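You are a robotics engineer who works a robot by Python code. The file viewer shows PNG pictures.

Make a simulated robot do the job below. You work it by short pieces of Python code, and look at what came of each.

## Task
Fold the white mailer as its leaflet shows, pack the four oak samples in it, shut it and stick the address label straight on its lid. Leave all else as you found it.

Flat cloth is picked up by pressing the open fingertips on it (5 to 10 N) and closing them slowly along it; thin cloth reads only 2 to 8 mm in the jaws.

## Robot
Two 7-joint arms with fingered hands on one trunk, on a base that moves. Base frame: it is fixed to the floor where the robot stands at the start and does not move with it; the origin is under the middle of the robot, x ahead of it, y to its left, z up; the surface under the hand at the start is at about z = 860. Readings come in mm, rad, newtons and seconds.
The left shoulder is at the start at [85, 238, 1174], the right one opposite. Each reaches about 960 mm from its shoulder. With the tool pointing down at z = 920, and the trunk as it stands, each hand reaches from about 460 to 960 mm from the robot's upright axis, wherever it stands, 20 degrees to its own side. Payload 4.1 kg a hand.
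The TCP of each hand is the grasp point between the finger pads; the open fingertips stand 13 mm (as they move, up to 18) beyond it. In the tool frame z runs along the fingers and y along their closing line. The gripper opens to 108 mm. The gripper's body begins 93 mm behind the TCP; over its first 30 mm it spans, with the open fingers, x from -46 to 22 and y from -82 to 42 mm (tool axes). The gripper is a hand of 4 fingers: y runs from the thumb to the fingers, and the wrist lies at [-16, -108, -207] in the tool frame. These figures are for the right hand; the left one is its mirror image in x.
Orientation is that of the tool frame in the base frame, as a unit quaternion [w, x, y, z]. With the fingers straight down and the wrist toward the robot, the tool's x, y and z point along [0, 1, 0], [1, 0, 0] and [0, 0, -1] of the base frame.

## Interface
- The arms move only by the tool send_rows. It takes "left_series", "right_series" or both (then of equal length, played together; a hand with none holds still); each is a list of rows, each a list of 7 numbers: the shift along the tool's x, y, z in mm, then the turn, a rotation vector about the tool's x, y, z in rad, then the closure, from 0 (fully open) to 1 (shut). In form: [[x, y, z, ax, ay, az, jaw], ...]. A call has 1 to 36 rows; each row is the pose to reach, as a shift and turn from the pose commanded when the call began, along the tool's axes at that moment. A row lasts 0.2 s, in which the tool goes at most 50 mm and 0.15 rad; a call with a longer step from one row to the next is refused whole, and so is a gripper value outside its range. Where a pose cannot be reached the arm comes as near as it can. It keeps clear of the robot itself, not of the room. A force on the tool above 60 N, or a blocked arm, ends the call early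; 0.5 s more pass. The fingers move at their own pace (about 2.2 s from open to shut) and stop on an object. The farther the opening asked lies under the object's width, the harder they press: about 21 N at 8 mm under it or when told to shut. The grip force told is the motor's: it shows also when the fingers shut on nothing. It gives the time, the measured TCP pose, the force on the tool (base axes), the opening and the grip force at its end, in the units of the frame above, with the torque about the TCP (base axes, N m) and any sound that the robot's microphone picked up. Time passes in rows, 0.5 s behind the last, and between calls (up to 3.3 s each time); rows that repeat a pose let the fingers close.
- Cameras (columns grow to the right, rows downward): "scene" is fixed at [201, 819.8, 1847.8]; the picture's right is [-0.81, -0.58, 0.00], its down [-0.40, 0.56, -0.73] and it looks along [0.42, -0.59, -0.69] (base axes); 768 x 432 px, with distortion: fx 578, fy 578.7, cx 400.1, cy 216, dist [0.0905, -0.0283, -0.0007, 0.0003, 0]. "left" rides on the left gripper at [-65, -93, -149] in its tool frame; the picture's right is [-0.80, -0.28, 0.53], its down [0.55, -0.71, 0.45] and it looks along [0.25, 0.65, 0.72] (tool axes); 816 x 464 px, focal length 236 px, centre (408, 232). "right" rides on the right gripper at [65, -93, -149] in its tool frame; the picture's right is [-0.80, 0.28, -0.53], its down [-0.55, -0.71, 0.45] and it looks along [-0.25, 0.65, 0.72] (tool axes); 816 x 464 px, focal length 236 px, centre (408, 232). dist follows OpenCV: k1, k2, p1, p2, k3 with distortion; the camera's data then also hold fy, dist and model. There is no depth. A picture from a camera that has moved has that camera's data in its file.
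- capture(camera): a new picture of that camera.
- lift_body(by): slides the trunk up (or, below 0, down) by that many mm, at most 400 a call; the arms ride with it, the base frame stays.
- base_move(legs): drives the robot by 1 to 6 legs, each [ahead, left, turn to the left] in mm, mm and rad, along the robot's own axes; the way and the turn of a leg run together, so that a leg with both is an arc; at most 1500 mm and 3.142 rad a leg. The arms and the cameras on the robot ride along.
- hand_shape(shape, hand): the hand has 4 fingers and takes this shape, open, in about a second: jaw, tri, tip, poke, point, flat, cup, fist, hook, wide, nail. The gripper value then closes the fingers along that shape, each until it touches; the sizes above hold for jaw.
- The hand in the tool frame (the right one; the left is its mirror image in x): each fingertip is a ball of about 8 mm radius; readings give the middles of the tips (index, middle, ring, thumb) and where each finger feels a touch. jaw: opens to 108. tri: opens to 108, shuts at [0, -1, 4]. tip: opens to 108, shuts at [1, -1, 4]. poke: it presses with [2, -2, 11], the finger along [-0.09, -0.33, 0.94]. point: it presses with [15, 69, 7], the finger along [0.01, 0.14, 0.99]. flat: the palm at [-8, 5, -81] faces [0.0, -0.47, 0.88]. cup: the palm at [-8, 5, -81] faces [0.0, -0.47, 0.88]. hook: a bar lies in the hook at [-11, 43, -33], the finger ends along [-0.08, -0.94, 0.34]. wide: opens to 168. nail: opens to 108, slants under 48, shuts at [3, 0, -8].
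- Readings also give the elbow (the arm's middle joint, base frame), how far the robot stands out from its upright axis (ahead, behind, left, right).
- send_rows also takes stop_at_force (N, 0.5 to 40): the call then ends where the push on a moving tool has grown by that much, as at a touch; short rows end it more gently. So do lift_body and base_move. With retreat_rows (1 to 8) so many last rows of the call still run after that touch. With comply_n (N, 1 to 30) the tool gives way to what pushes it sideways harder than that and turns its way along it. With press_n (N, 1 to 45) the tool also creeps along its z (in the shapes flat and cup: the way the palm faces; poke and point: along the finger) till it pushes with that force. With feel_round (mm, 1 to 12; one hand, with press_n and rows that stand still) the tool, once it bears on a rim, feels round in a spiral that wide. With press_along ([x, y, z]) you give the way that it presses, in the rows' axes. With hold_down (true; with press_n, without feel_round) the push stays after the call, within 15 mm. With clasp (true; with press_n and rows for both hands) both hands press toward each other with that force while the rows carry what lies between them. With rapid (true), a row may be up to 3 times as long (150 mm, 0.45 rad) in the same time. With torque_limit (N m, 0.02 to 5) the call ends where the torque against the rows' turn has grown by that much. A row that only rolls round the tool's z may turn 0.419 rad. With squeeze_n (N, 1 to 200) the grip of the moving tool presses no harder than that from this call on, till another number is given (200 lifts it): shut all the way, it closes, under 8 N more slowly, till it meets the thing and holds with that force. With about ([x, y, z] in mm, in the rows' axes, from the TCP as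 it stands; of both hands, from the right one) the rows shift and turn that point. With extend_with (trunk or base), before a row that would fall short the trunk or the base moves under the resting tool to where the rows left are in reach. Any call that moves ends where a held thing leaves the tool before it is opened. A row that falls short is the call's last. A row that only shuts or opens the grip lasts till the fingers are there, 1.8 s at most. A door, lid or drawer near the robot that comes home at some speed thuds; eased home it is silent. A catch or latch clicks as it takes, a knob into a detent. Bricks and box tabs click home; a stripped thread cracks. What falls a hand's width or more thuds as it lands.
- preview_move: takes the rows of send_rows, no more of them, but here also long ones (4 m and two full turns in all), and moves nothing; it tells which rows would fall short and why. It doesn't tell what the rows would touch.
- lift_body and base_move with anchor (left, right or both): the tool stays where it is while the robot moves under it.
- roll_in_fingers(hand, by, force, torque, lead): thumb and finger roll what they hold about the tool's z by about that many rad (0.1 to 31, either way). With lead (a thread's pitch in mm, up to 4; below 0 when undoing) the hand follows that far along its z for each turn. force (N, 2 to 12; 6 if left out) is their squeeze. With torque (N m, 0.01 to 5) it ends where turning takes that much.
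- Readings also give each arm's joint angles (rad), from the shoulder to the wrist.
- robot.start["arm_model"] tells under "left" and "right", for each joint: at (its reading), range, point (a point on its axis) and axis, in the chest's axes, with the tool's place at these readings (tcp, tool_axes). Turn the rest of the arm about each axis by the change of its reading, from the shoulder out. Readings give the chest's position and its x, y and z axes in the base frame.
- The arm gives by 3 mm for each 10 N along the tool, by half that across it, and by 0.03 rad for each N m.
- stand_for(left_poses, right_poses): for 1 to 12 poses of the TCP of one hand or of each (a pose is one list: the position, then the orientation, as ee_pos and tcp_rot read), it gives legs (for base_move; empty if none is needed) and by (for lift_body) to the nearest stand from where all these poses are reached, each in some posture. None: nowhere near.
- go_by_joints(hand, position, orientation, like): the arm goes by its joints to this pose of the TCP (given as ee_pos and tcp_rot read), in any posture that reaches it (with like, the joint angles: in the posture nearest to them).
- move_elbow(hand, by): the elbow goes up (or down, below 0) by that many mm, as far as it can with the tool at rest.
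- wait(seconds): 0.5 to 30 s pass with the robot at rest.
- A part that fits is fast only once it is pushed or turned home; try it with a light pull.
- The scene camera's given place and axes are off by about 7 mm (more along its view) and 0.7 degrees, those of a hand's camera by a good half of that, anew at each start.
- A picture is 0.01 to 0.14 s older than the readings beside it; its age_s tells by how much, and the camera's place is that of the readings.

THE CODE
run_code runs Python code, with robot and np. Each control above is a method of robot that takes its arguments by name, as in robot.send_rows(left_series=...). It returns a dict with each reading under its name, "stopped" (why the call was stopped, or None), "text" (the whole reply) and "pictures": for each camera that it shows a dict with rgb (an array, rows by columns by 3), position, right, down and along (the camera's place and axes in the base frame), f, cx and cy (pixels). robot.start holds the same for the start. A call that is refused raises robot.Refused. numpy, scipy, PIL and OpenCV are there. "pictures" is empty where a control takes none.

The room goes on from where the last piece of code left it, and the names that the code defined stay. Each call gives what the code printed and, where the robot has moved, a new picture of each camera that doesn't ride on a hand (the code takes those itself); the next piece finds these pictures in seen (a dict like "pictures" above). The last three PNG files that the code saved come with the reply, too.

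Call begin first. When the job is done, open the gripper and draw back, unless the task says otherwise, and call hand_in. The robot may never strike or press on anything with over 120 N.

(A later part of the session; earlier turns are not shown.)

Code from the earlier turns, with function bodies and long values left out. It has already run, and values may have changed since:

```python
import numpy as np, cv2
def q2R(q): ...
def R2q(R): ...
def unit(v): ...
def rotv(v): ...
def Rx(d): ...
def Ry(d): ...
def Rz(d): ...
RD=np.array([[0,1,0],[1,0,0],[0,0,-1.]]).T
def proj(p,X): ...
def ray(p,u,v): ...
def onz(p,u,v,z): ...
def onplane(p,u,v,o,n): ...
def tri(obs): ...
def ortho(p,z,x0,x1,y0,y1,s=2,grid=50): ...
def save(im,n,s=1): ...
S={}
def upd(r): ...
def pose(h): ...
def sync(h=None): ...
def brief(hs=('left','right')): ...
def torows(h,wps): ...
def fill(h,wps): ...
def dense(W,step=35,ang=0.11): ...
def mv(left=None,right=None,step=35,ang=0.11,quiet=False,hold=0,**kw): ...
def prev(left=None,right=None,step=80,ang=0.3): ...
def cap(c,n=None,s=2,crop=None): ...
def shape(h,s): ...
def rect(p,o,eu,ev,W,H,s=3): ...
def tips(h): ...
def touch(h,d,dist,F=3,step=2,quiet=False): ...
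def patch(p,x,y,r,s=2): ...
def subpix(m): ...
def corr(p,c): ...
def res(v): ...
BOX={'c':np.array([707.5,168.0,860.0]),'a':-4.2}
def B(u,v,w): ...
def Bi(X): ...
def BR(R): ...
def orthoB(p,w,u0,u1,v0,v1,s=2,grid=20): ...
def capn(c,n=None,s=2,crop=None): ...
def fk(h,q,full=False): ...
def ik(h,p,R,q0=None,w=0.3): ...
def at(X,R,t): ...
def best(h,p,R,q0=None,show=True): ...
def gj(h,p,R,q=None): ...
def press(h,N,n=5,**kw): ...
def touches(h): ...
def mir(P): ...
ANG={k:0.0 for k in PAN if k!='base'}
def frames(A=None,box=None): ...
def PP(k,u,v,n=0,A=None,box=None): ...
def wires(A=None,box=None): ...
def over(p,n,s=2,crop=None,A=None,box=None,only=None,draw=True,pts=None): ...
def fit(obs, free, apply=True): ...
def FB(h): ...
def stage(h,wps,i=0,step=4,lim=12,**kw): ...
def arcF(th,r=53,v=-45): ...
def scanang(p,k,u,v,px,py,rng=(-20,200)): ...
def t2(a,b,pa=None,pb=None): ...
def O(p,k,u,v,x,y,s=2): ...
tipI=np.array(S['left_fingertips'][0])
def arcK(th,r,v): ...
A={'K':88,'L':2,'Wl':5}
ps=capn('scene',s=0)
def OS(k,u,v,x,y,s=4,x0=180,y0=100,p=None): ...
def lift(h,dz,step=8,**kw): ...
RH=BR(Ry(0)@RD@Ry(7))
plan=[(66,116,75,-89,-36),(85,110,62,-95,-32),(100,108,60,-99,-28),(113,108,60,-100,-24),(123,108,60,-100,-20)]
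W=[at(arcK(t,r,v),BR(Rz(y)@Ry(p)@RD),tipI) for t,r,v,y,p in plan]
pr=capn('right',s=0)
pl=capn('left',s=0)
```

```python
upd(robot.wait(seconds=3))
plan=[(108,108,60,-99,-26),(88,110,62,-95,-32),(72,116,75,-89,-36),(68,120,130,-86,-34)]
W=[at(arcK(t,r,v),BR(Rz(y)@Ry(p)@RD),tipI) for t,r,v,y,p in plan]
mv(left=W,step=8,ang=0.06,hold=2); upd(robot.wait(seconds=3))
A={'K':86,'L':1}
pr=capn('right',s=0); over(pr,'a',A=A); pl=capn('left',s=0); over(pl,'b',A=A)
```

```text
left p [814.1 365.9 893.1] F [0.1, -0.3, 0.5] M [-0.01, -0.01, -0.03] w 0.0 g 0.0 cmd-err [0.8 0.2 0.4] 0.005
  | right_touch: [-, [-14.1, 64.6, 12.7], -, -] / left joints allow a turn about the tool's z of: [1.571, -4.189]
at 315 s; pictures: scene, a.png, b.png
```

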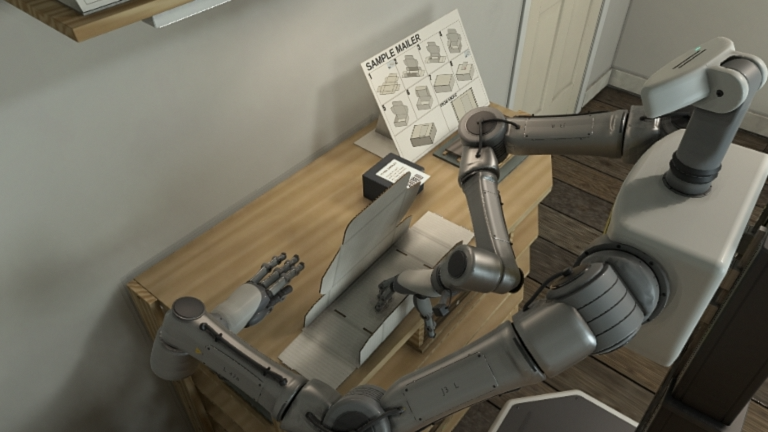

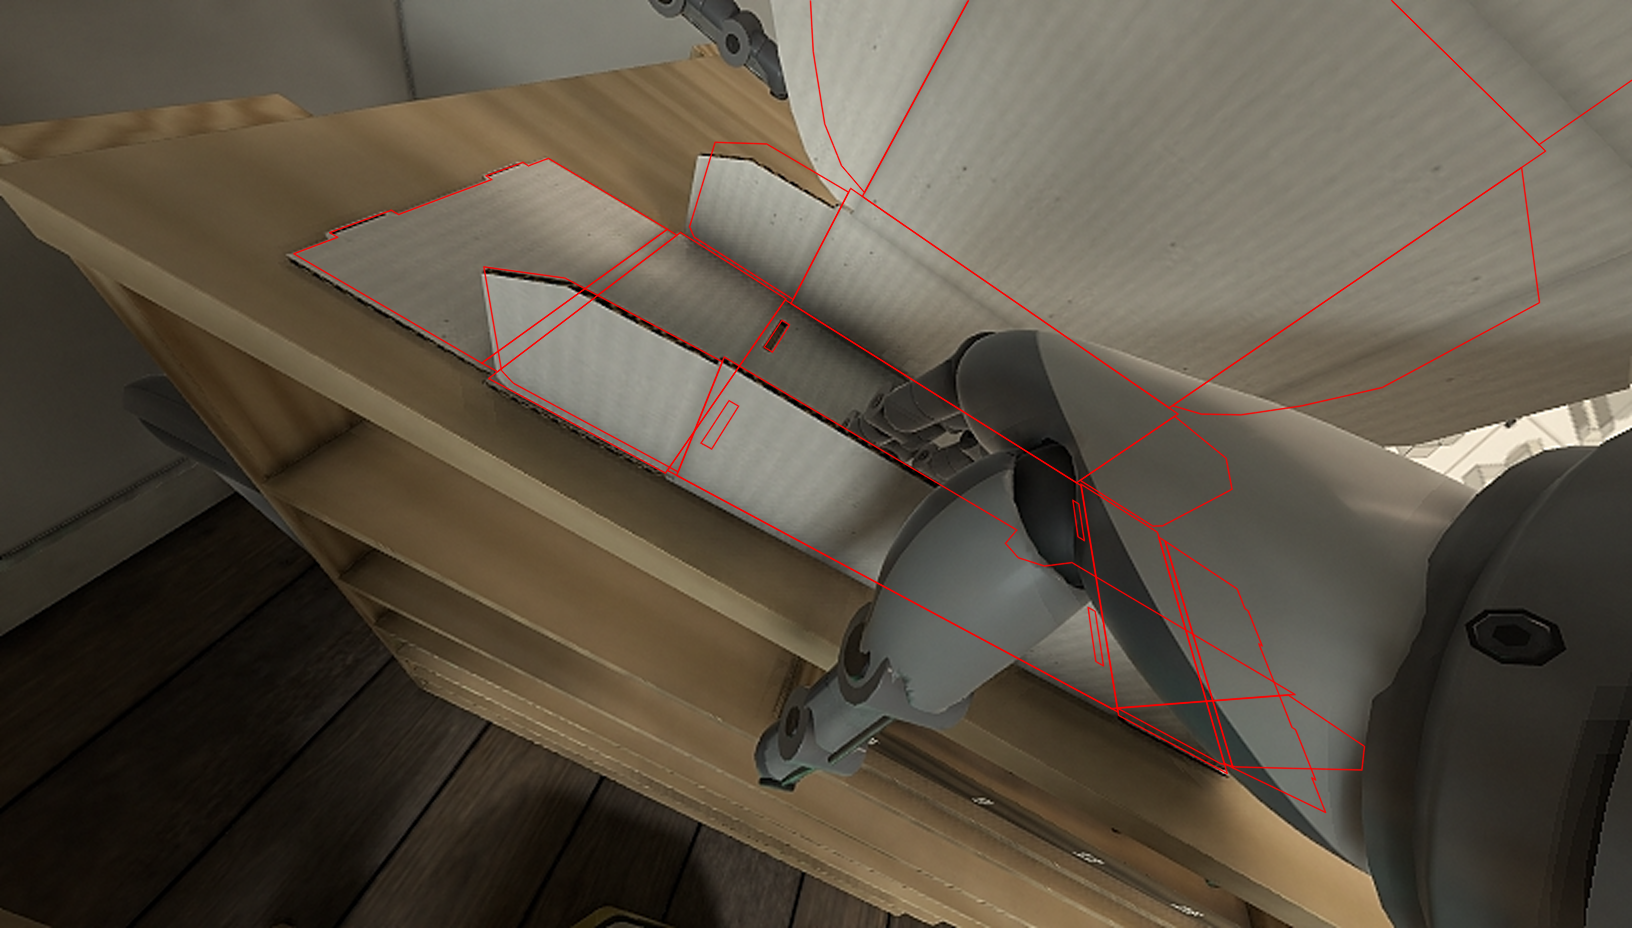

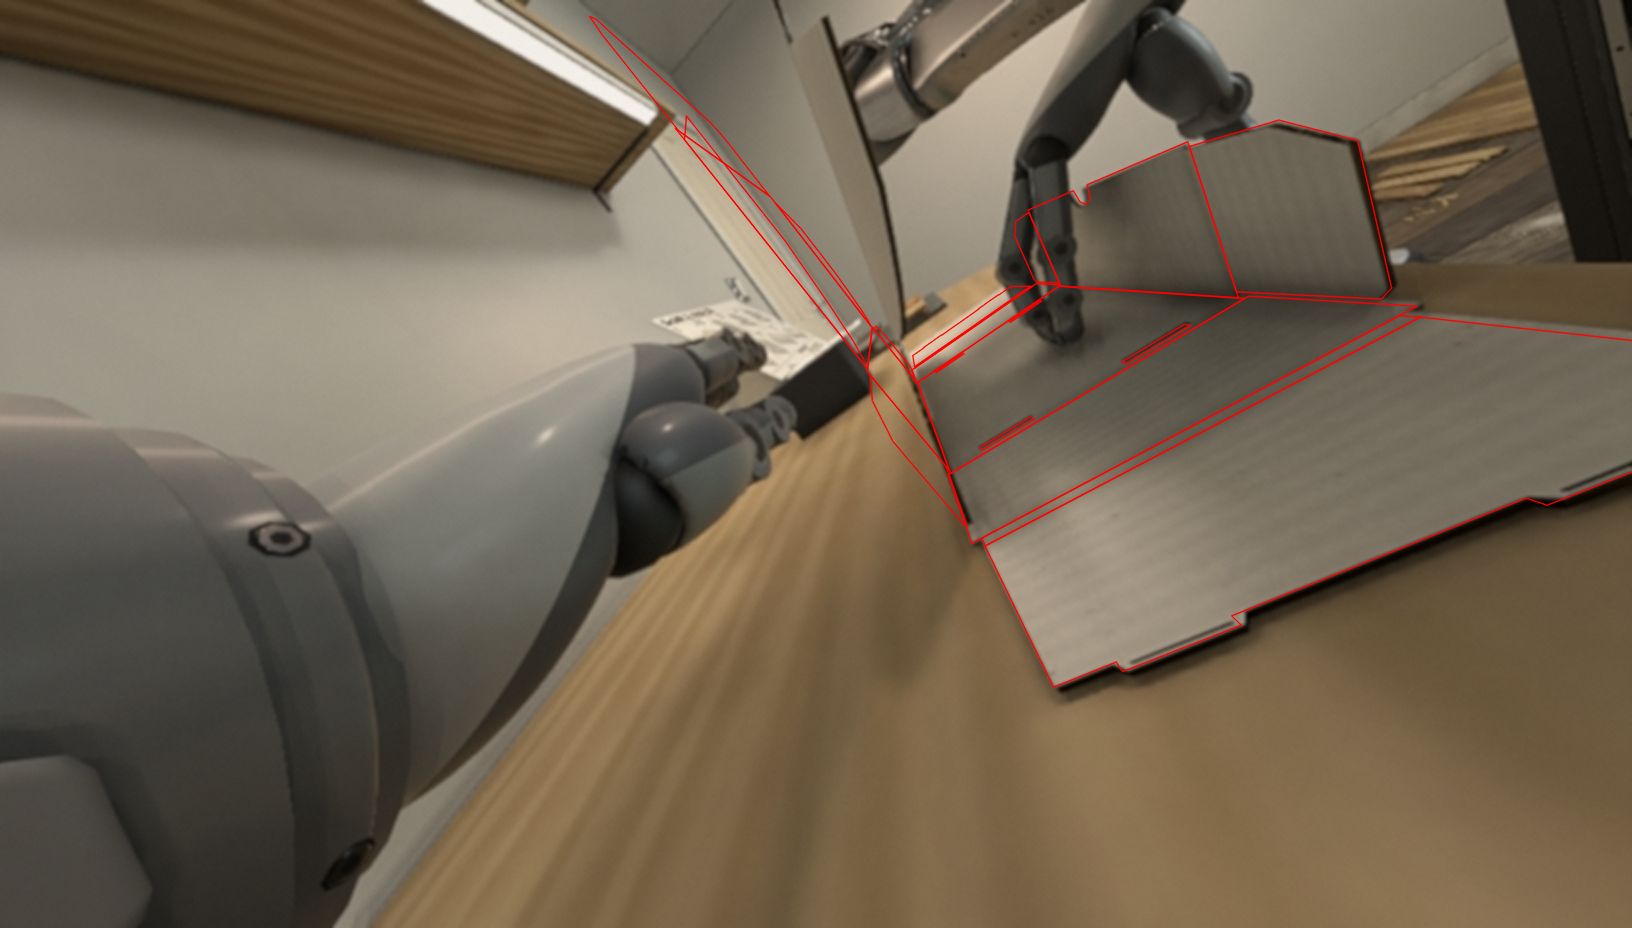

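```python
ANG.update(K=105,L=1)
fit([O(pr,'EKl',127,182,697,156),O(pr,'K',145,112,838,205),O(pl,'Wl',262,167.5,826,18),O(pl,'Wl',209,167.5,884,187),O(pl,'Wl',283,105,792,42)],['K','L','Wl'])
tipG=np.array(S['left_fingertips'][2]); print(tipG)
Rg=BR(Rz(-70)@Ry(-28)@RD)
W=[at(B(120,215,130),BR(Rz(-80)@Ry(-30)@RD),tipG),at(B(-10,215,155),Rg,tipG),at(B(-10,148,155),Rg,tipG)]
r=prev(left=W+[at(arcK(85,160,148),Rg,tipG)])
mv(left=W,step=15,hold=1)
stage('left',[at(arcK(t,160,148),Rg,tipG) for t in (110,100,90,82)],2,step=5)
pl=capn('left',s=0); pr=capn('right',s=0); over(pr,'a',A={'K':85,'Wl':0}); over(pl,'b',A={'K':85,'Wl':0})
```

```text
{'K': 104.5, 'L': -1.0, 'Wl': 10.8} res [ 1.1 -1.6 -0.2  0.4 -1.8 -3.5 -0.5 -0.8  0.8  0.9]
[ 35.  104.5 -25.5]
every row is in reach
left fingertips at the last pose, as now bent (base frame): [[731.0, 300.0, 1024.0], [757.0, 296.0, 1019.0], [777.0, 313.0, 1023.0], [715.0, 342.0, 1003.0]]
left p [619.7 381.7 944.3] F [-0.4, 0.6, -0.2] M [0.0, -0.01, 0.0] w 0.0 g 0.0 cmd-err [-0.7 -0.1 -0.9] 0.007
  | right_touch: [-, [-14.7, 64.5, 11.4], -, -] / left joints allow a turn about the tool's z of: [2.618, -0.873]
tip [ 18.7 146.5 153.7] F [ 0.3 -0.1 -0.6] M [-0.02, 0.0, 0.03] None 
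tip [ 47.8 149.4 159.4] F [0.2 0.2 0.5] M [0.02, -0.04, -0.02] None 
tip [ 73.  147.7 163.3] F [-0.9  0.2 -0.5] M [0.03, 0.0, -0.01] None 
tip [ 96.8 148.1 162.6] F [-0.4  0.3  0.1] M [-0.04, -0.03, -0.01] None
at 327 s; pictures: scene, a.png, b.png
```

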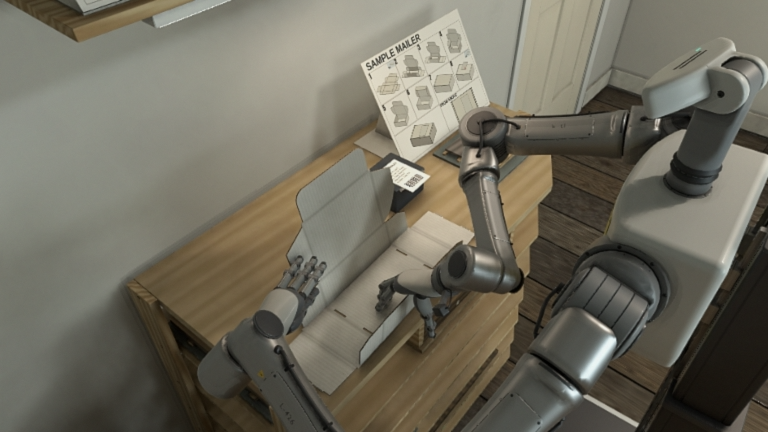

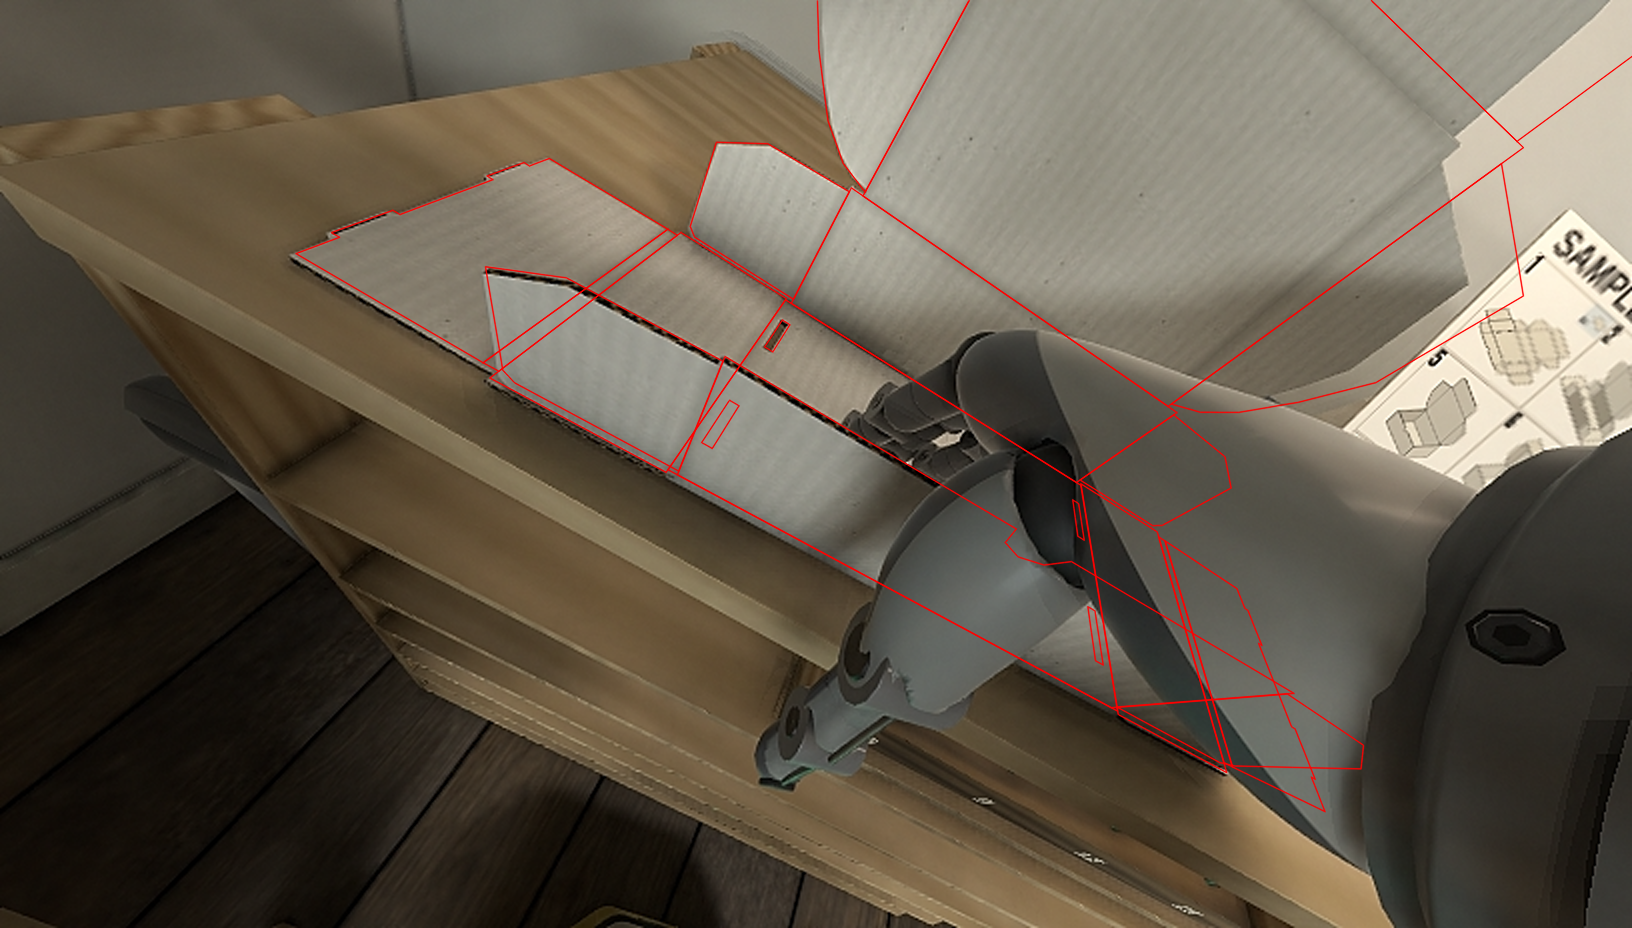

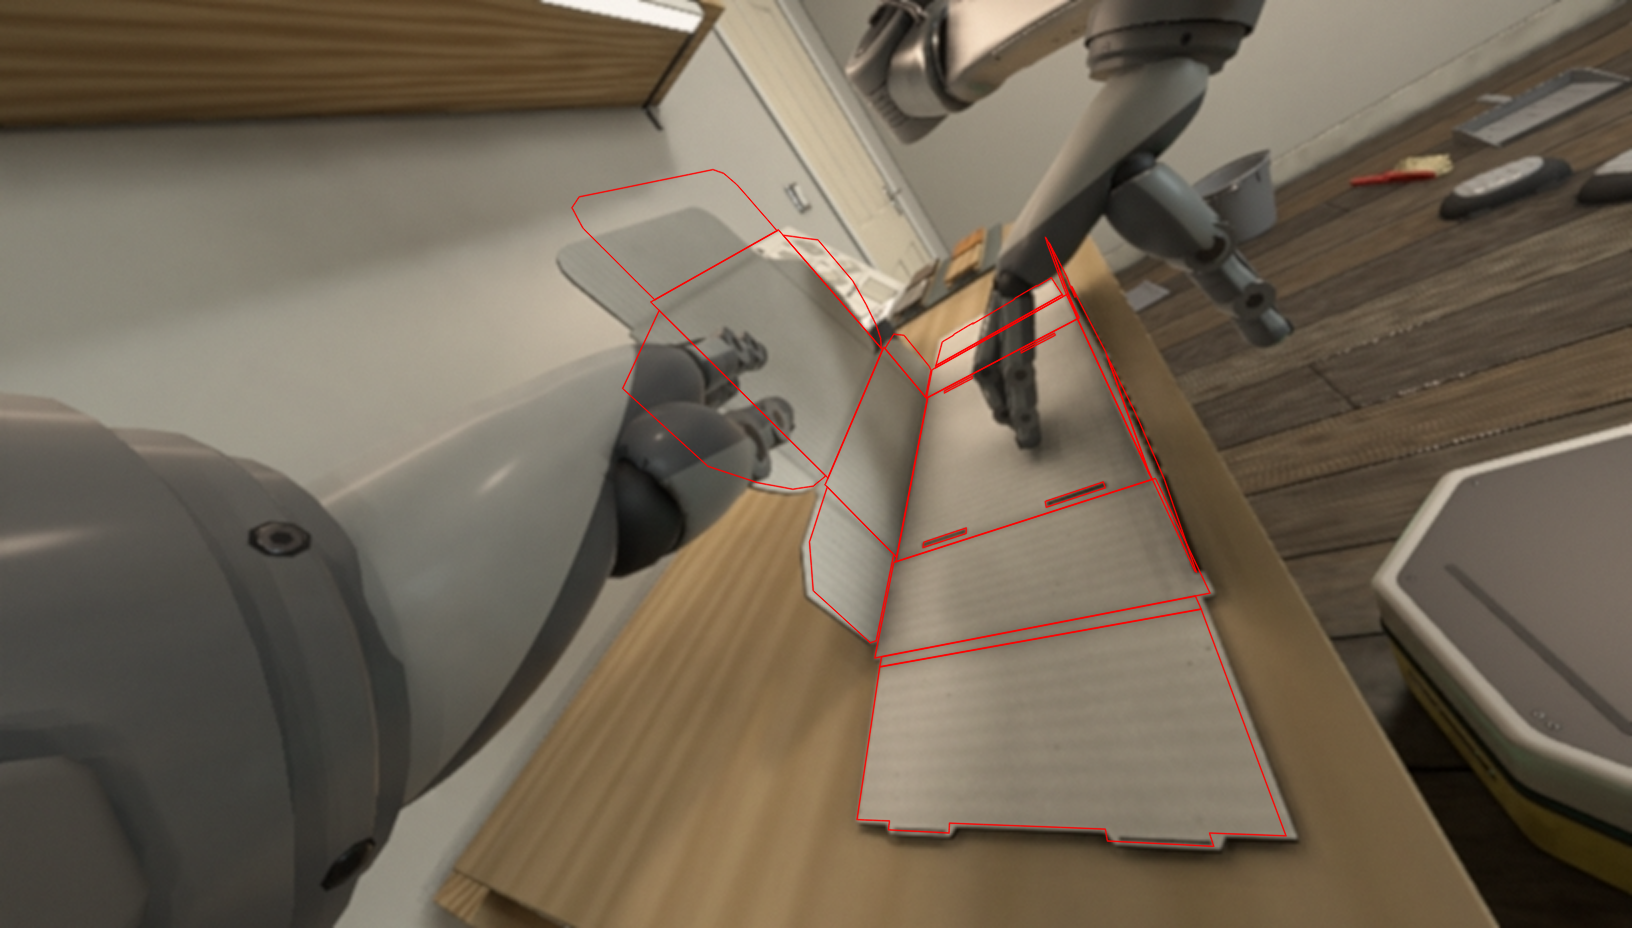

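```python
mv(left=[at(arcK(95,160,148),Rg,tipG),at(arcK(115,160,160),Rg,tipG)],step=5,hold=3)
upd(robot.wait(seconds=2))
pl=capn('left',s=0); pr=capn('right',s=0); over(pr,'a',A={'K':88,'Wl':0}); over(pl,'b',A={'K':88,'Wl':0})
```

```text
left p [636.1 392.7 934.5] F [0.6, -0.3, 0.2] M [-0.01, 0.0, -0.01] w 0.0 g 0.1 cmd-err [-0.4  0.4  1.6] 0.003
  | right_touch: [-, [-13.2, 64.4, 12.9], -, -] / left joints allow a turn about the tool's z of: [2.618, -0.873]
at 334 s; pictures: scene, a.png, b.png
```

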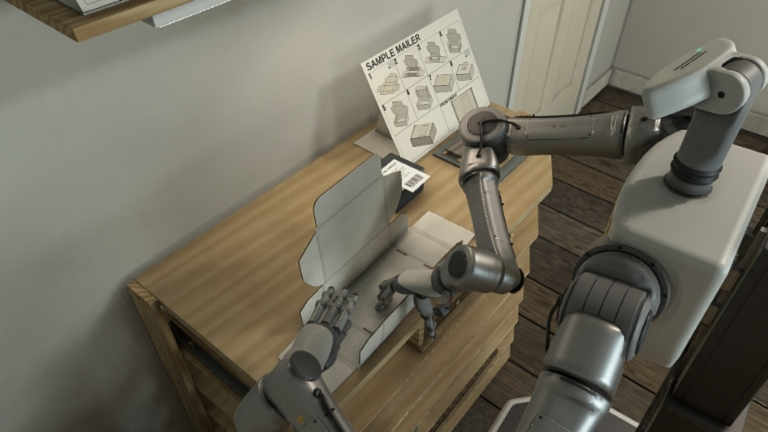

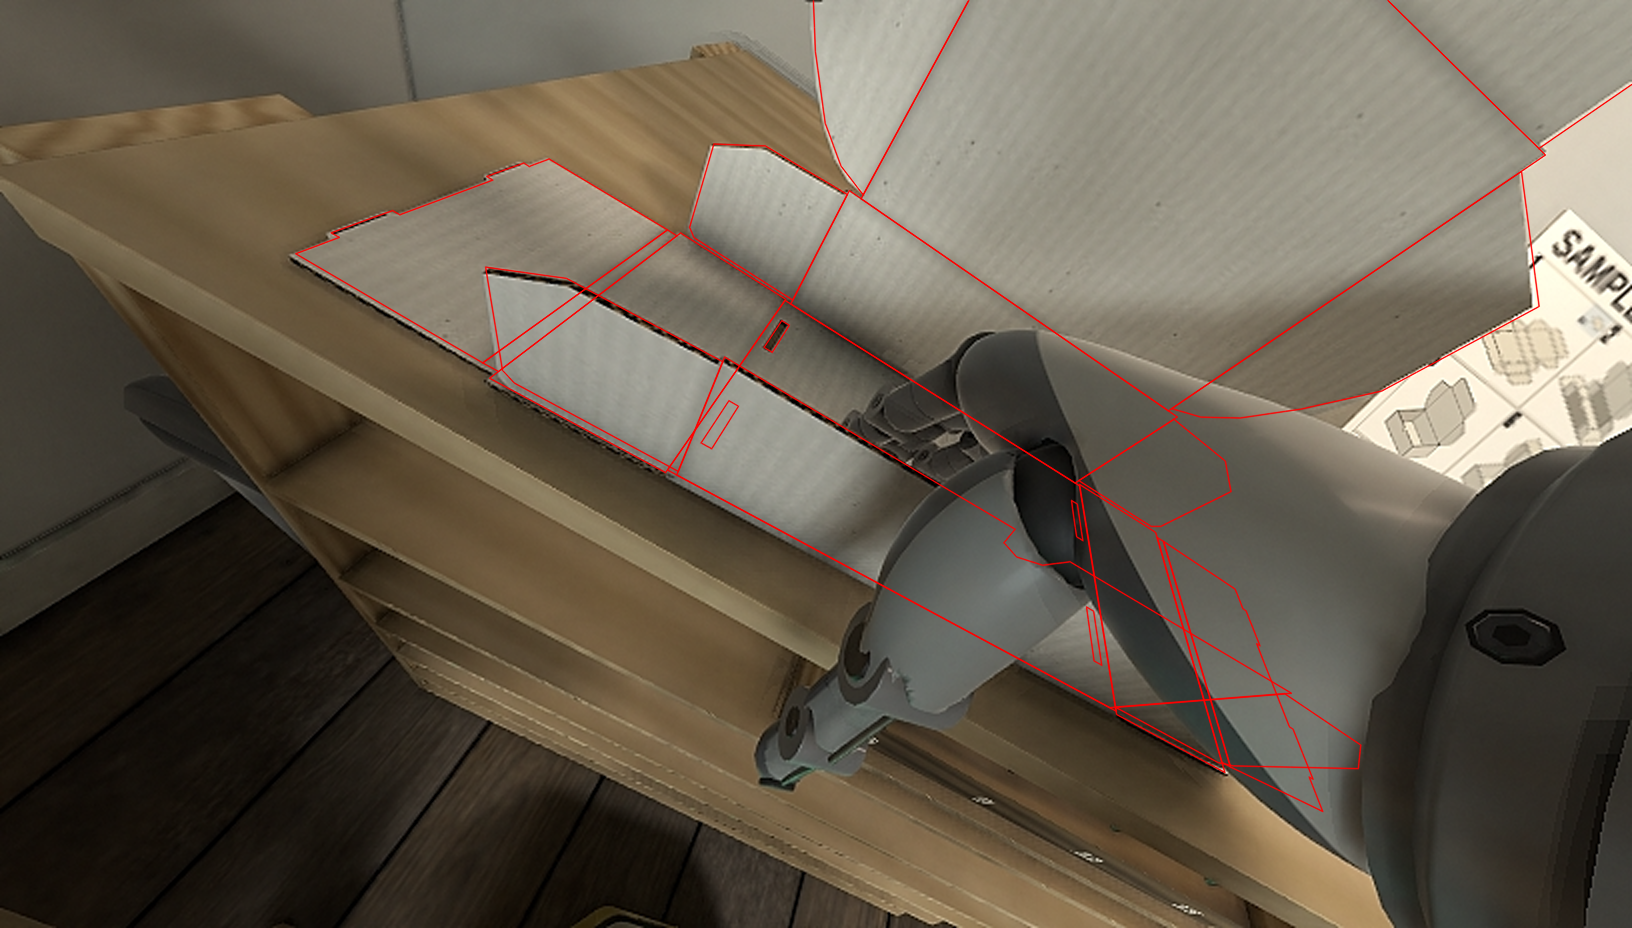

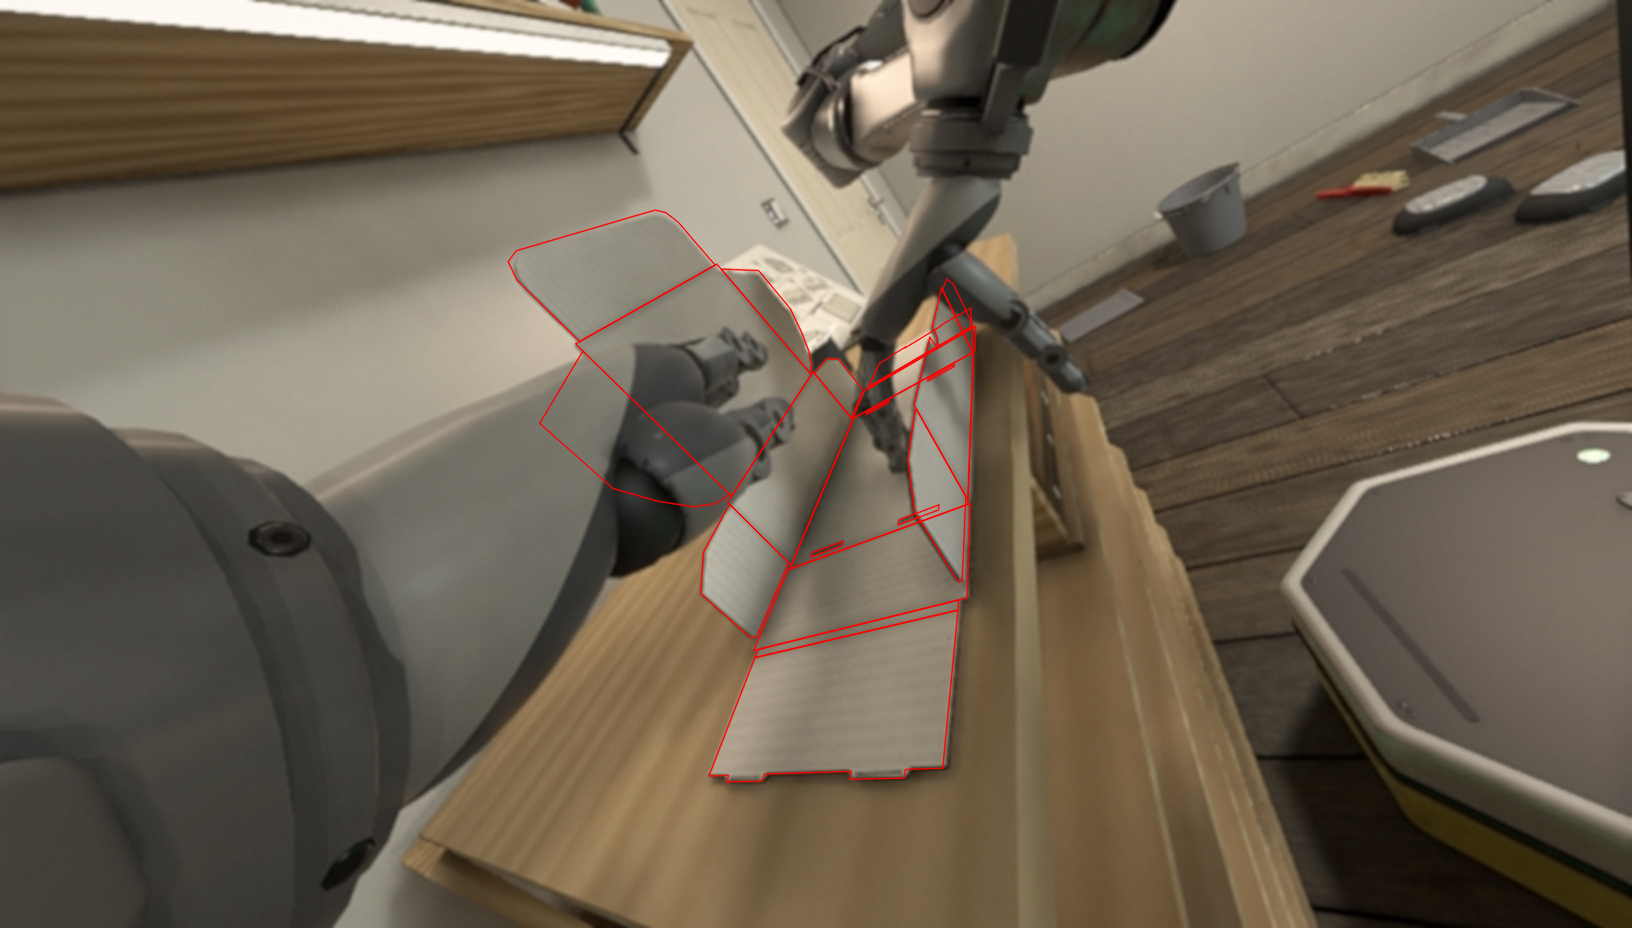

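```python
ANG.update(K=88,L=-1,Wl=2)
def ear_pose(h,k,th,R,tipset,r=50,w=42,off=11,A=None):
    s=1 if k[2]=='l' else -1; f=1 if k[1]=='K' else -1
    Rk,t=frames({**(A or {}),k:th})[k]
    X=Rk@np.array([f*(74+w-2.7),s*(112+r),0])+t; n=-Rk[:,2]
    T=np.array(tipset)@R.T; d=T@n; wt=np.exp(-(d-d.min())/3); wt/=wt.sum()
    lead=wt@T; lead=lead+n*(d.min()-lead@n)
    return (X+n*off-lead,R)
TS=np.array(S['left_fingertips'][:3]); print(TS)
plan=[(-15,-98),(0,-98),(20,-96),(40,-92),(60,-86),(80,-78),(100,-72),(118,-66)]
W=[ear_pose('left','EKl',t,BR(Rz(y)@Ry(-12)@RD),TS) for t,y in plan]
for p,R in W: print(np.round(Bi(p+np.array(S['left_fingertips'])@R.T)).tolist())
pre=[(B(-50,290,110),Rg),(W[0][0]+BR(np.eye(3))@[0,55,25],W[0][1])]
r=prev(left=pre+W)
q=S['left_joint angles']
for p,R in W[::3]: q=best('left',p,R,q0=q)
```

```text
[[-12.4 103.8 -26.8]
 [ 11.3 112.2 -18.7]
 [ 36.1 104.8 -25.5]]
[[99.0, 157.0, 41.0], [121.0, 144.0, 35.0], [147.0, 149.0, 40.0], [105.0, 207.0, 34.0]]
[[86.0, 162.0, 42.0], [108.0, 149.0, 35.0], [134.0, 154.0, 41.0], [92.0, 211.0, 35.0]]
[[69.0, 163.0, 42.0], [91.0, 150.0, 36.0], [117.0, 156.0, 41.0], [73.0, 212.0, 35.0]]
[[51.0, 158.0, 43.0], [75.0, 147.0, 37.0], [100.0, 155.0, 42.0], [52.0, 208.0, 36.0]]
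[[34.0, 148.0, 44.0], [59.0, 140.0, 38.0], [83.0, 151.0, 43.0], [30.0, 198.0, 37.0]]
[[15.0, 134.0, 47.0], [40.0, 129.0, 41.0], [63.0, 143.0, 46.0], [3.0, 183.0, 40.0]]
[[1.0, 117.0, 49.0], [26.0, 115.0, 43.0], [47.0, 130.0, 48.0], [-16.0, 164.0, 42.0]]
[[-1.0, 97.0, 49.0], [25.0, 97.0, 43.0], [44.0, 115.0, 48.0], [-22.0, 142.0, 42.0]]
every row is in reach
left fingertips at the last pose, as now bent (base frame): [[684.0, 265.0, 910.0], [710.0, 266.0, 902.0], [730.0, 283.0, 909.0], [664.0, 311.0, 902.0]]
left [ 1.02  1.04 -1.    0.94  2.3  -1.57 -1.73] err 0.0 0.0 margin 0.44 j 6 elbow [ 530.  508. 1125.] wrist [ 856.  559. 1033.]
left [ 0.72  1.2  -0.69  1.35  2.21 -1.43 -1.5 ] err 0.0 0.0 margin 0.57 j 6 elbow [ 447.  564. 1103.] wrist [ 783.  567. 1035.]
left [ 0.1   0.98  0.09  1.96  1.75 -1.41 -0.88] err 0.0 0.0 margin 0.55 j 4 elbow [310. 558. 973.] wrist [ 646.  528. 1041.]
at 334 s; pictures: scene
```

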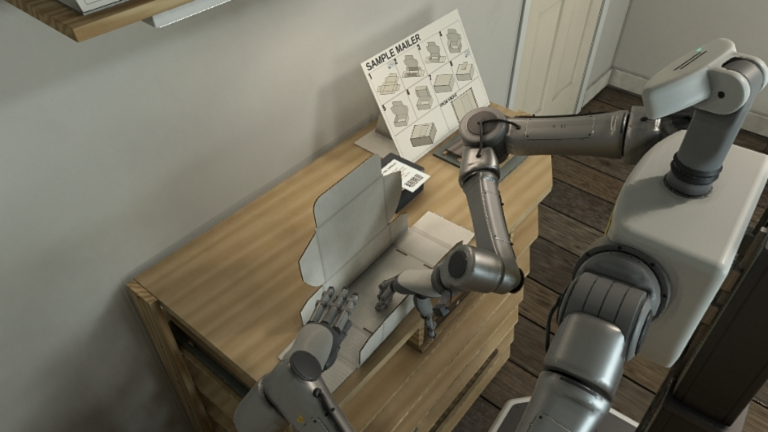

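```python
mv(left=pre,step=25,quiet=True,hold=1); mv(left=W[:1],step=10,quiet=True,hold=1)
mv(left=W[1:4],step=5,ang=0.05); print(touches('left'))
pr=capn('right',s=0); a=over(pr,None,3,(250,0,550,250),A={'EKl':40})
mv(left=W[4:],step=5,ang=0.05,hold=5); print(touches('left'))
pr=capn('right',s=0); b=over(pr,None,3,(250,0,550,250),A={'EKl':118})
save(np.hstack([a,b]),'a')
mv(left=W[5:7][::-1]+[(W[5][0]+BR(np.eye(3))@[0,45,15],W[5][1])],step=5,ang=0.05,hold=3)
pr=capn('right',s=0); over(pr,'b',A={'EKl':88}); pl=capn('left',s=0); over(pl,'c',A={'EKl':88})
```

```text
left p [757.3 419.6 855.7] F [5.5, 2.2, 1.1] M [-0.27, 0.28, 0.49] w 103.7 g 0.0 cmd-err [ 0.3 -0.3 -0.6] 0.018
  | left_touch: [[-14.3, 107.1, -23.0], -, -, -] / right_touch: [-, [-14.5, 62.4, 12.1], -, -] / left joints allow a turn about the tool's z of: [1.92, -3.84]
[[50.6, 154.4, 41.6], None, None, None]
left p [658.3 357.4 865. ] F [0.8, 3.1, 4.4] M [-0.48, -0.29, 0.35] w 0.1 g 0.1 cmd-err [ 1.5  1.  -3.5] 0.027
  | left_touch: [[-12.7, 110.9, -40.8], [9.0, 109.4, -16.8], -, -] / right_touch: [-, [-13.7, 67.6, 12.0], -, -] / left joints allow a turn about the tool's z of: [2.967, -1.571]
[[-1.6, 93.5, 70.5], [19.9, 98.7, 46.9], None, None]
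left p [697.4 444.4 874.1] F [0.1, 0.4, -0.3] M [-0.01, 0.0, 0.01] w 0.1 g 0.0 cmd-err [ 0.8 -1.  -0. ] 0.006
  | right_touch: [-, [-13.9, 63.6, 12.4], -, -] / left joints allow a turn about the tool's z of: [2.269, -3.491]
at 355 s; pictures: scene, a.png, b.png, c.png
```

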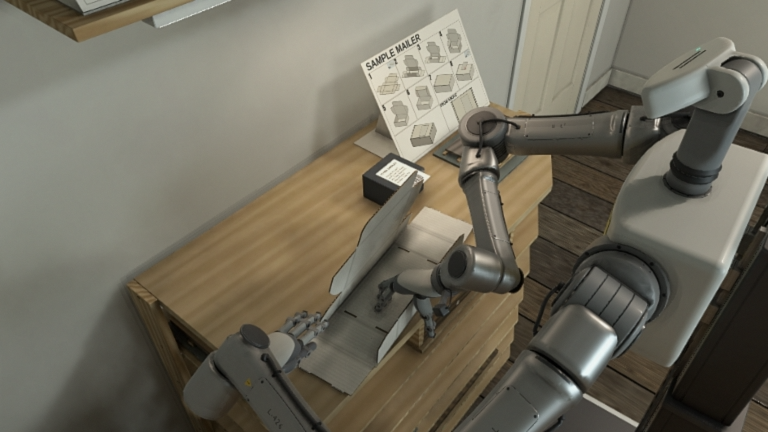

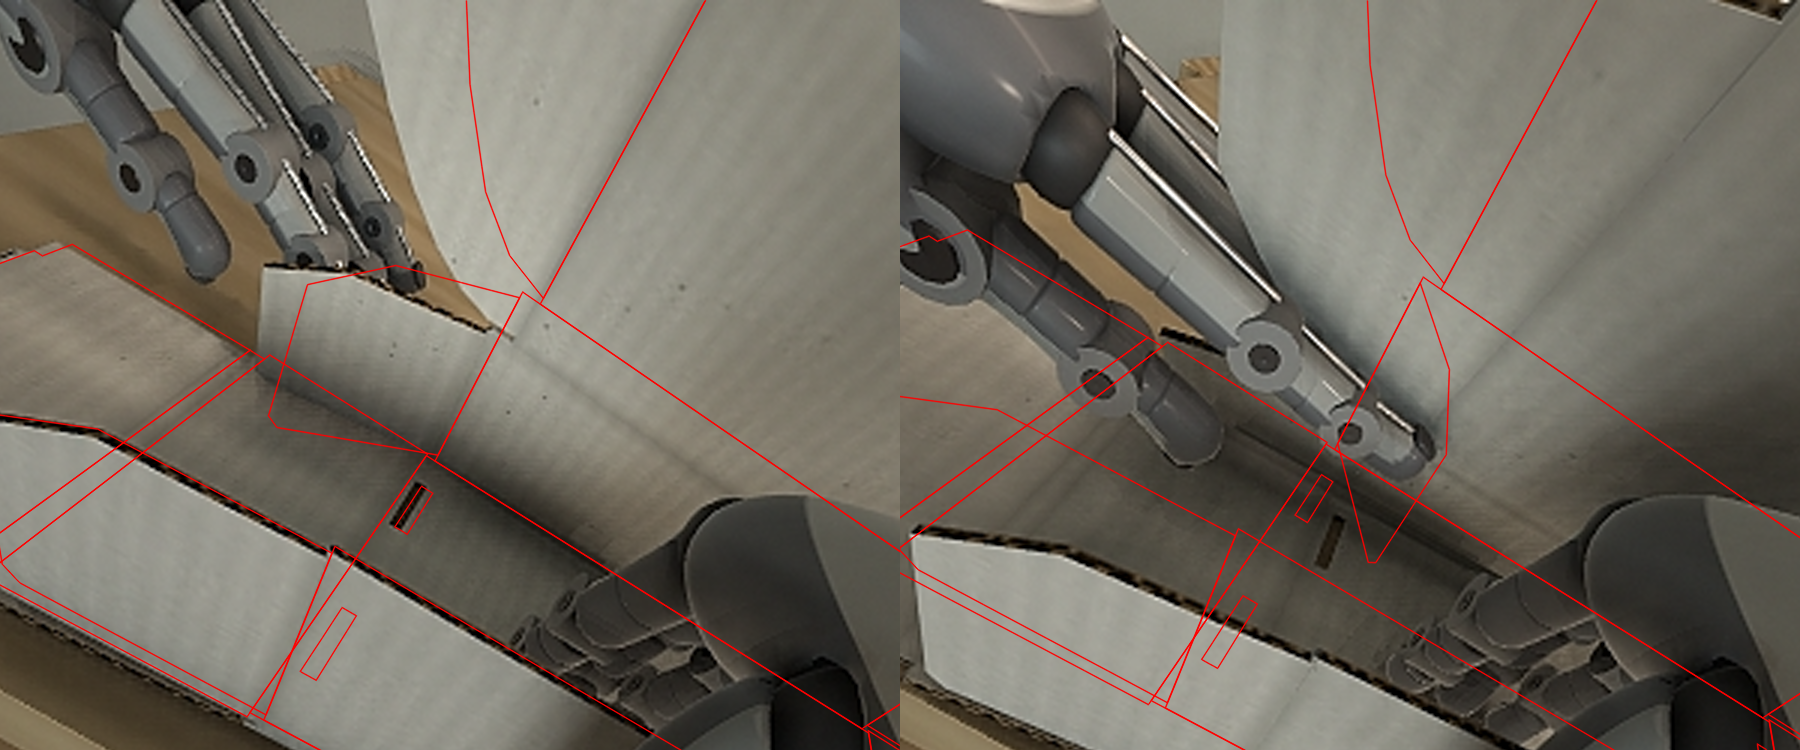

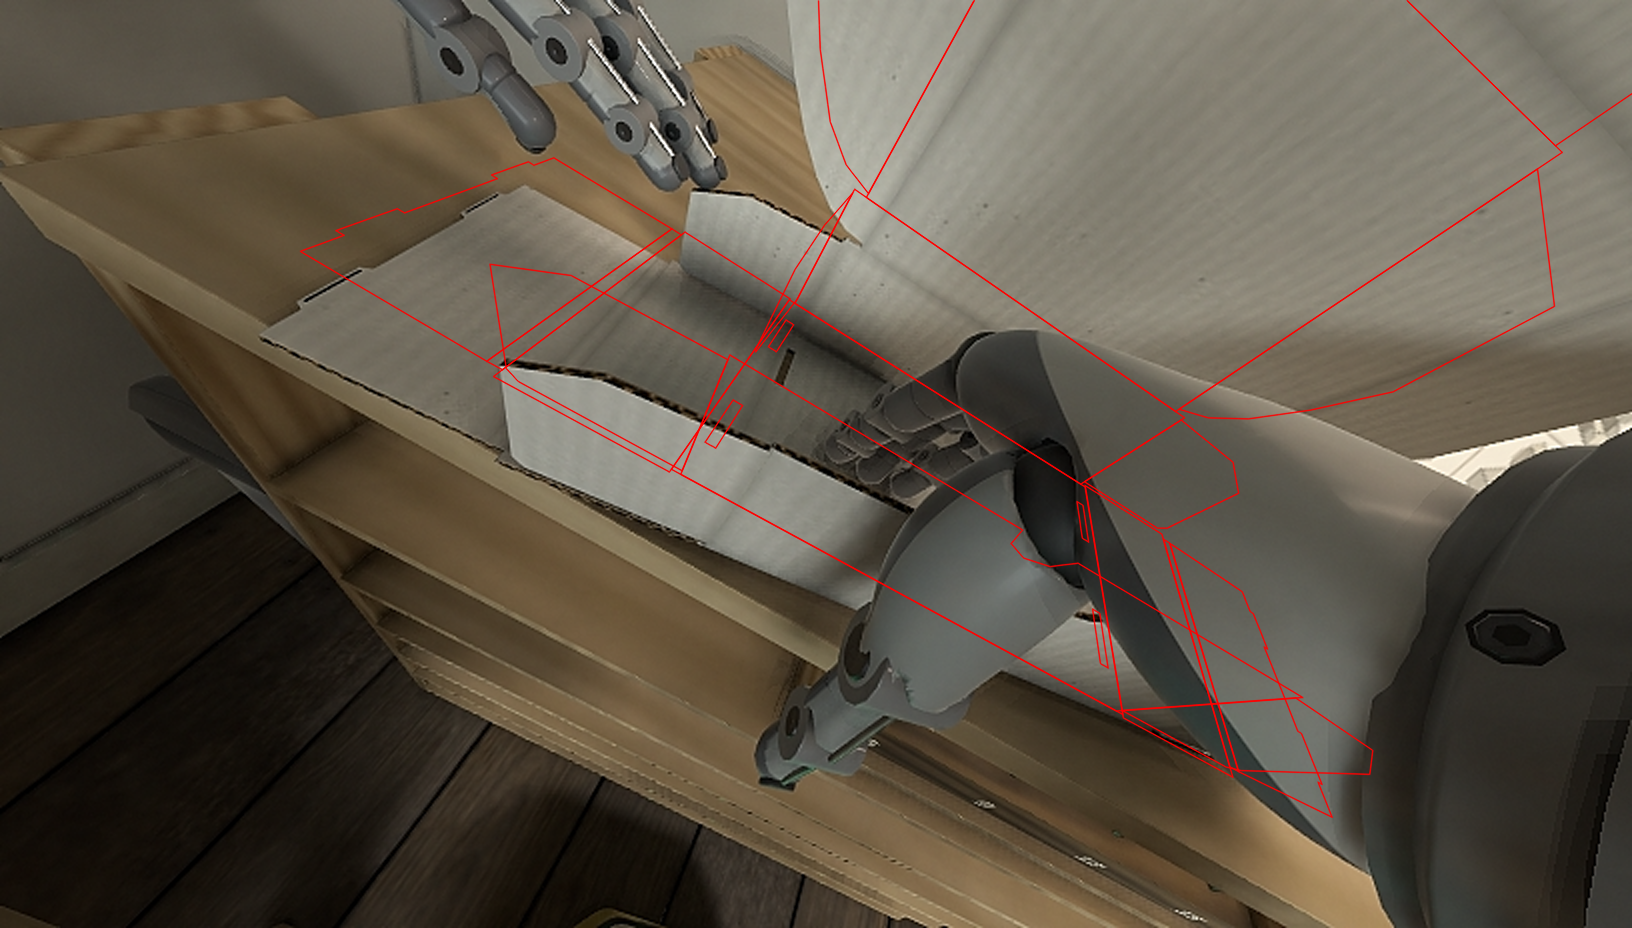

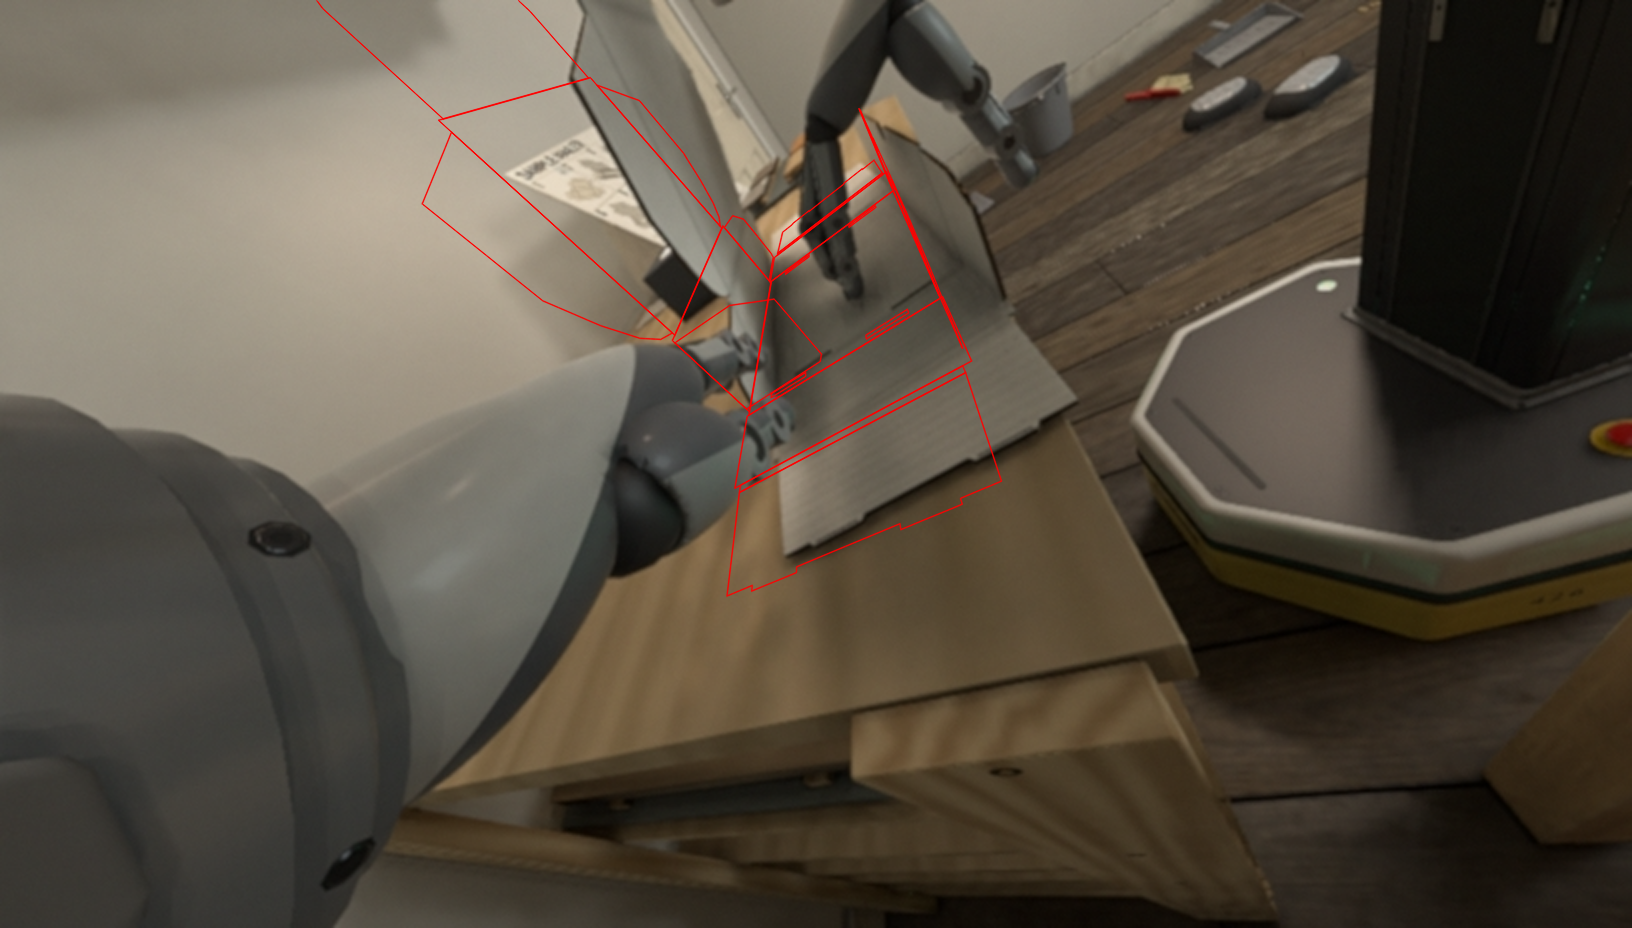

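```python
ANG.update(K=106,EKl=5); BOX['a']+=8
fit([O(pr,'Il',-68,262,260,336),O(pr,'Il',68,262,527,186),O(pr,'base',54,108.5,791,351),O(pl,'Il',68,262,785,554),O(pl,'Il',-68,262,1076,401),O(pr,'EKl',127,182,693,192),O(pr,'EKl',81,182,679,258),O(pr,'K',145,112,845,239),O(pr,'F',-145,112,772,447),O(pr,'EFl',-127,182,505,364),O(pl,'Wl',262,167.5,573,77)],['x','y','a','K','EKl','F','L'])
over(pr,'b',5,(290,60,470,220))
Rv=BR(Rz(-85)@Ry(-35)@RD)
mv(left=[at(B(95,200,62),Rv,TS[1])],step=10,hold=2)
pl=capn('left',s=0); over(pl,'a',4,(330,130,680,400),draw=False)
```

```text
{'x': 673.6, 'y': 153.7, 'a': 3.9, 'K': 110.1, 'EKl': 2.2, 'F': 83.5, 'L': -8.8} res [ 1.  -0.7 -1.  -0.3  1.4 -1.1 -0.1  0.3 -1.2 -0.8 -1.5 -0.8  0.7  0.3
  0.6  1.6  3.5  0.4 -3.  -1.6 -2.5 -4. ]
left p [730.6 436.4 842.6] F [0.1, -0.2, 0.2] M [-0.03, -0.01, 0.03] w 0.1 g 0.1 cmd-err [ 0.3  1.8 -0.3] 0.004
  | right_touch: [-, [-14.1, 64.0, 11.5], -, -] / left joints allow a turn about the tool's z of: [1.745, -1.222]
at 357 s; pictures: scene, b.png, a.png
```

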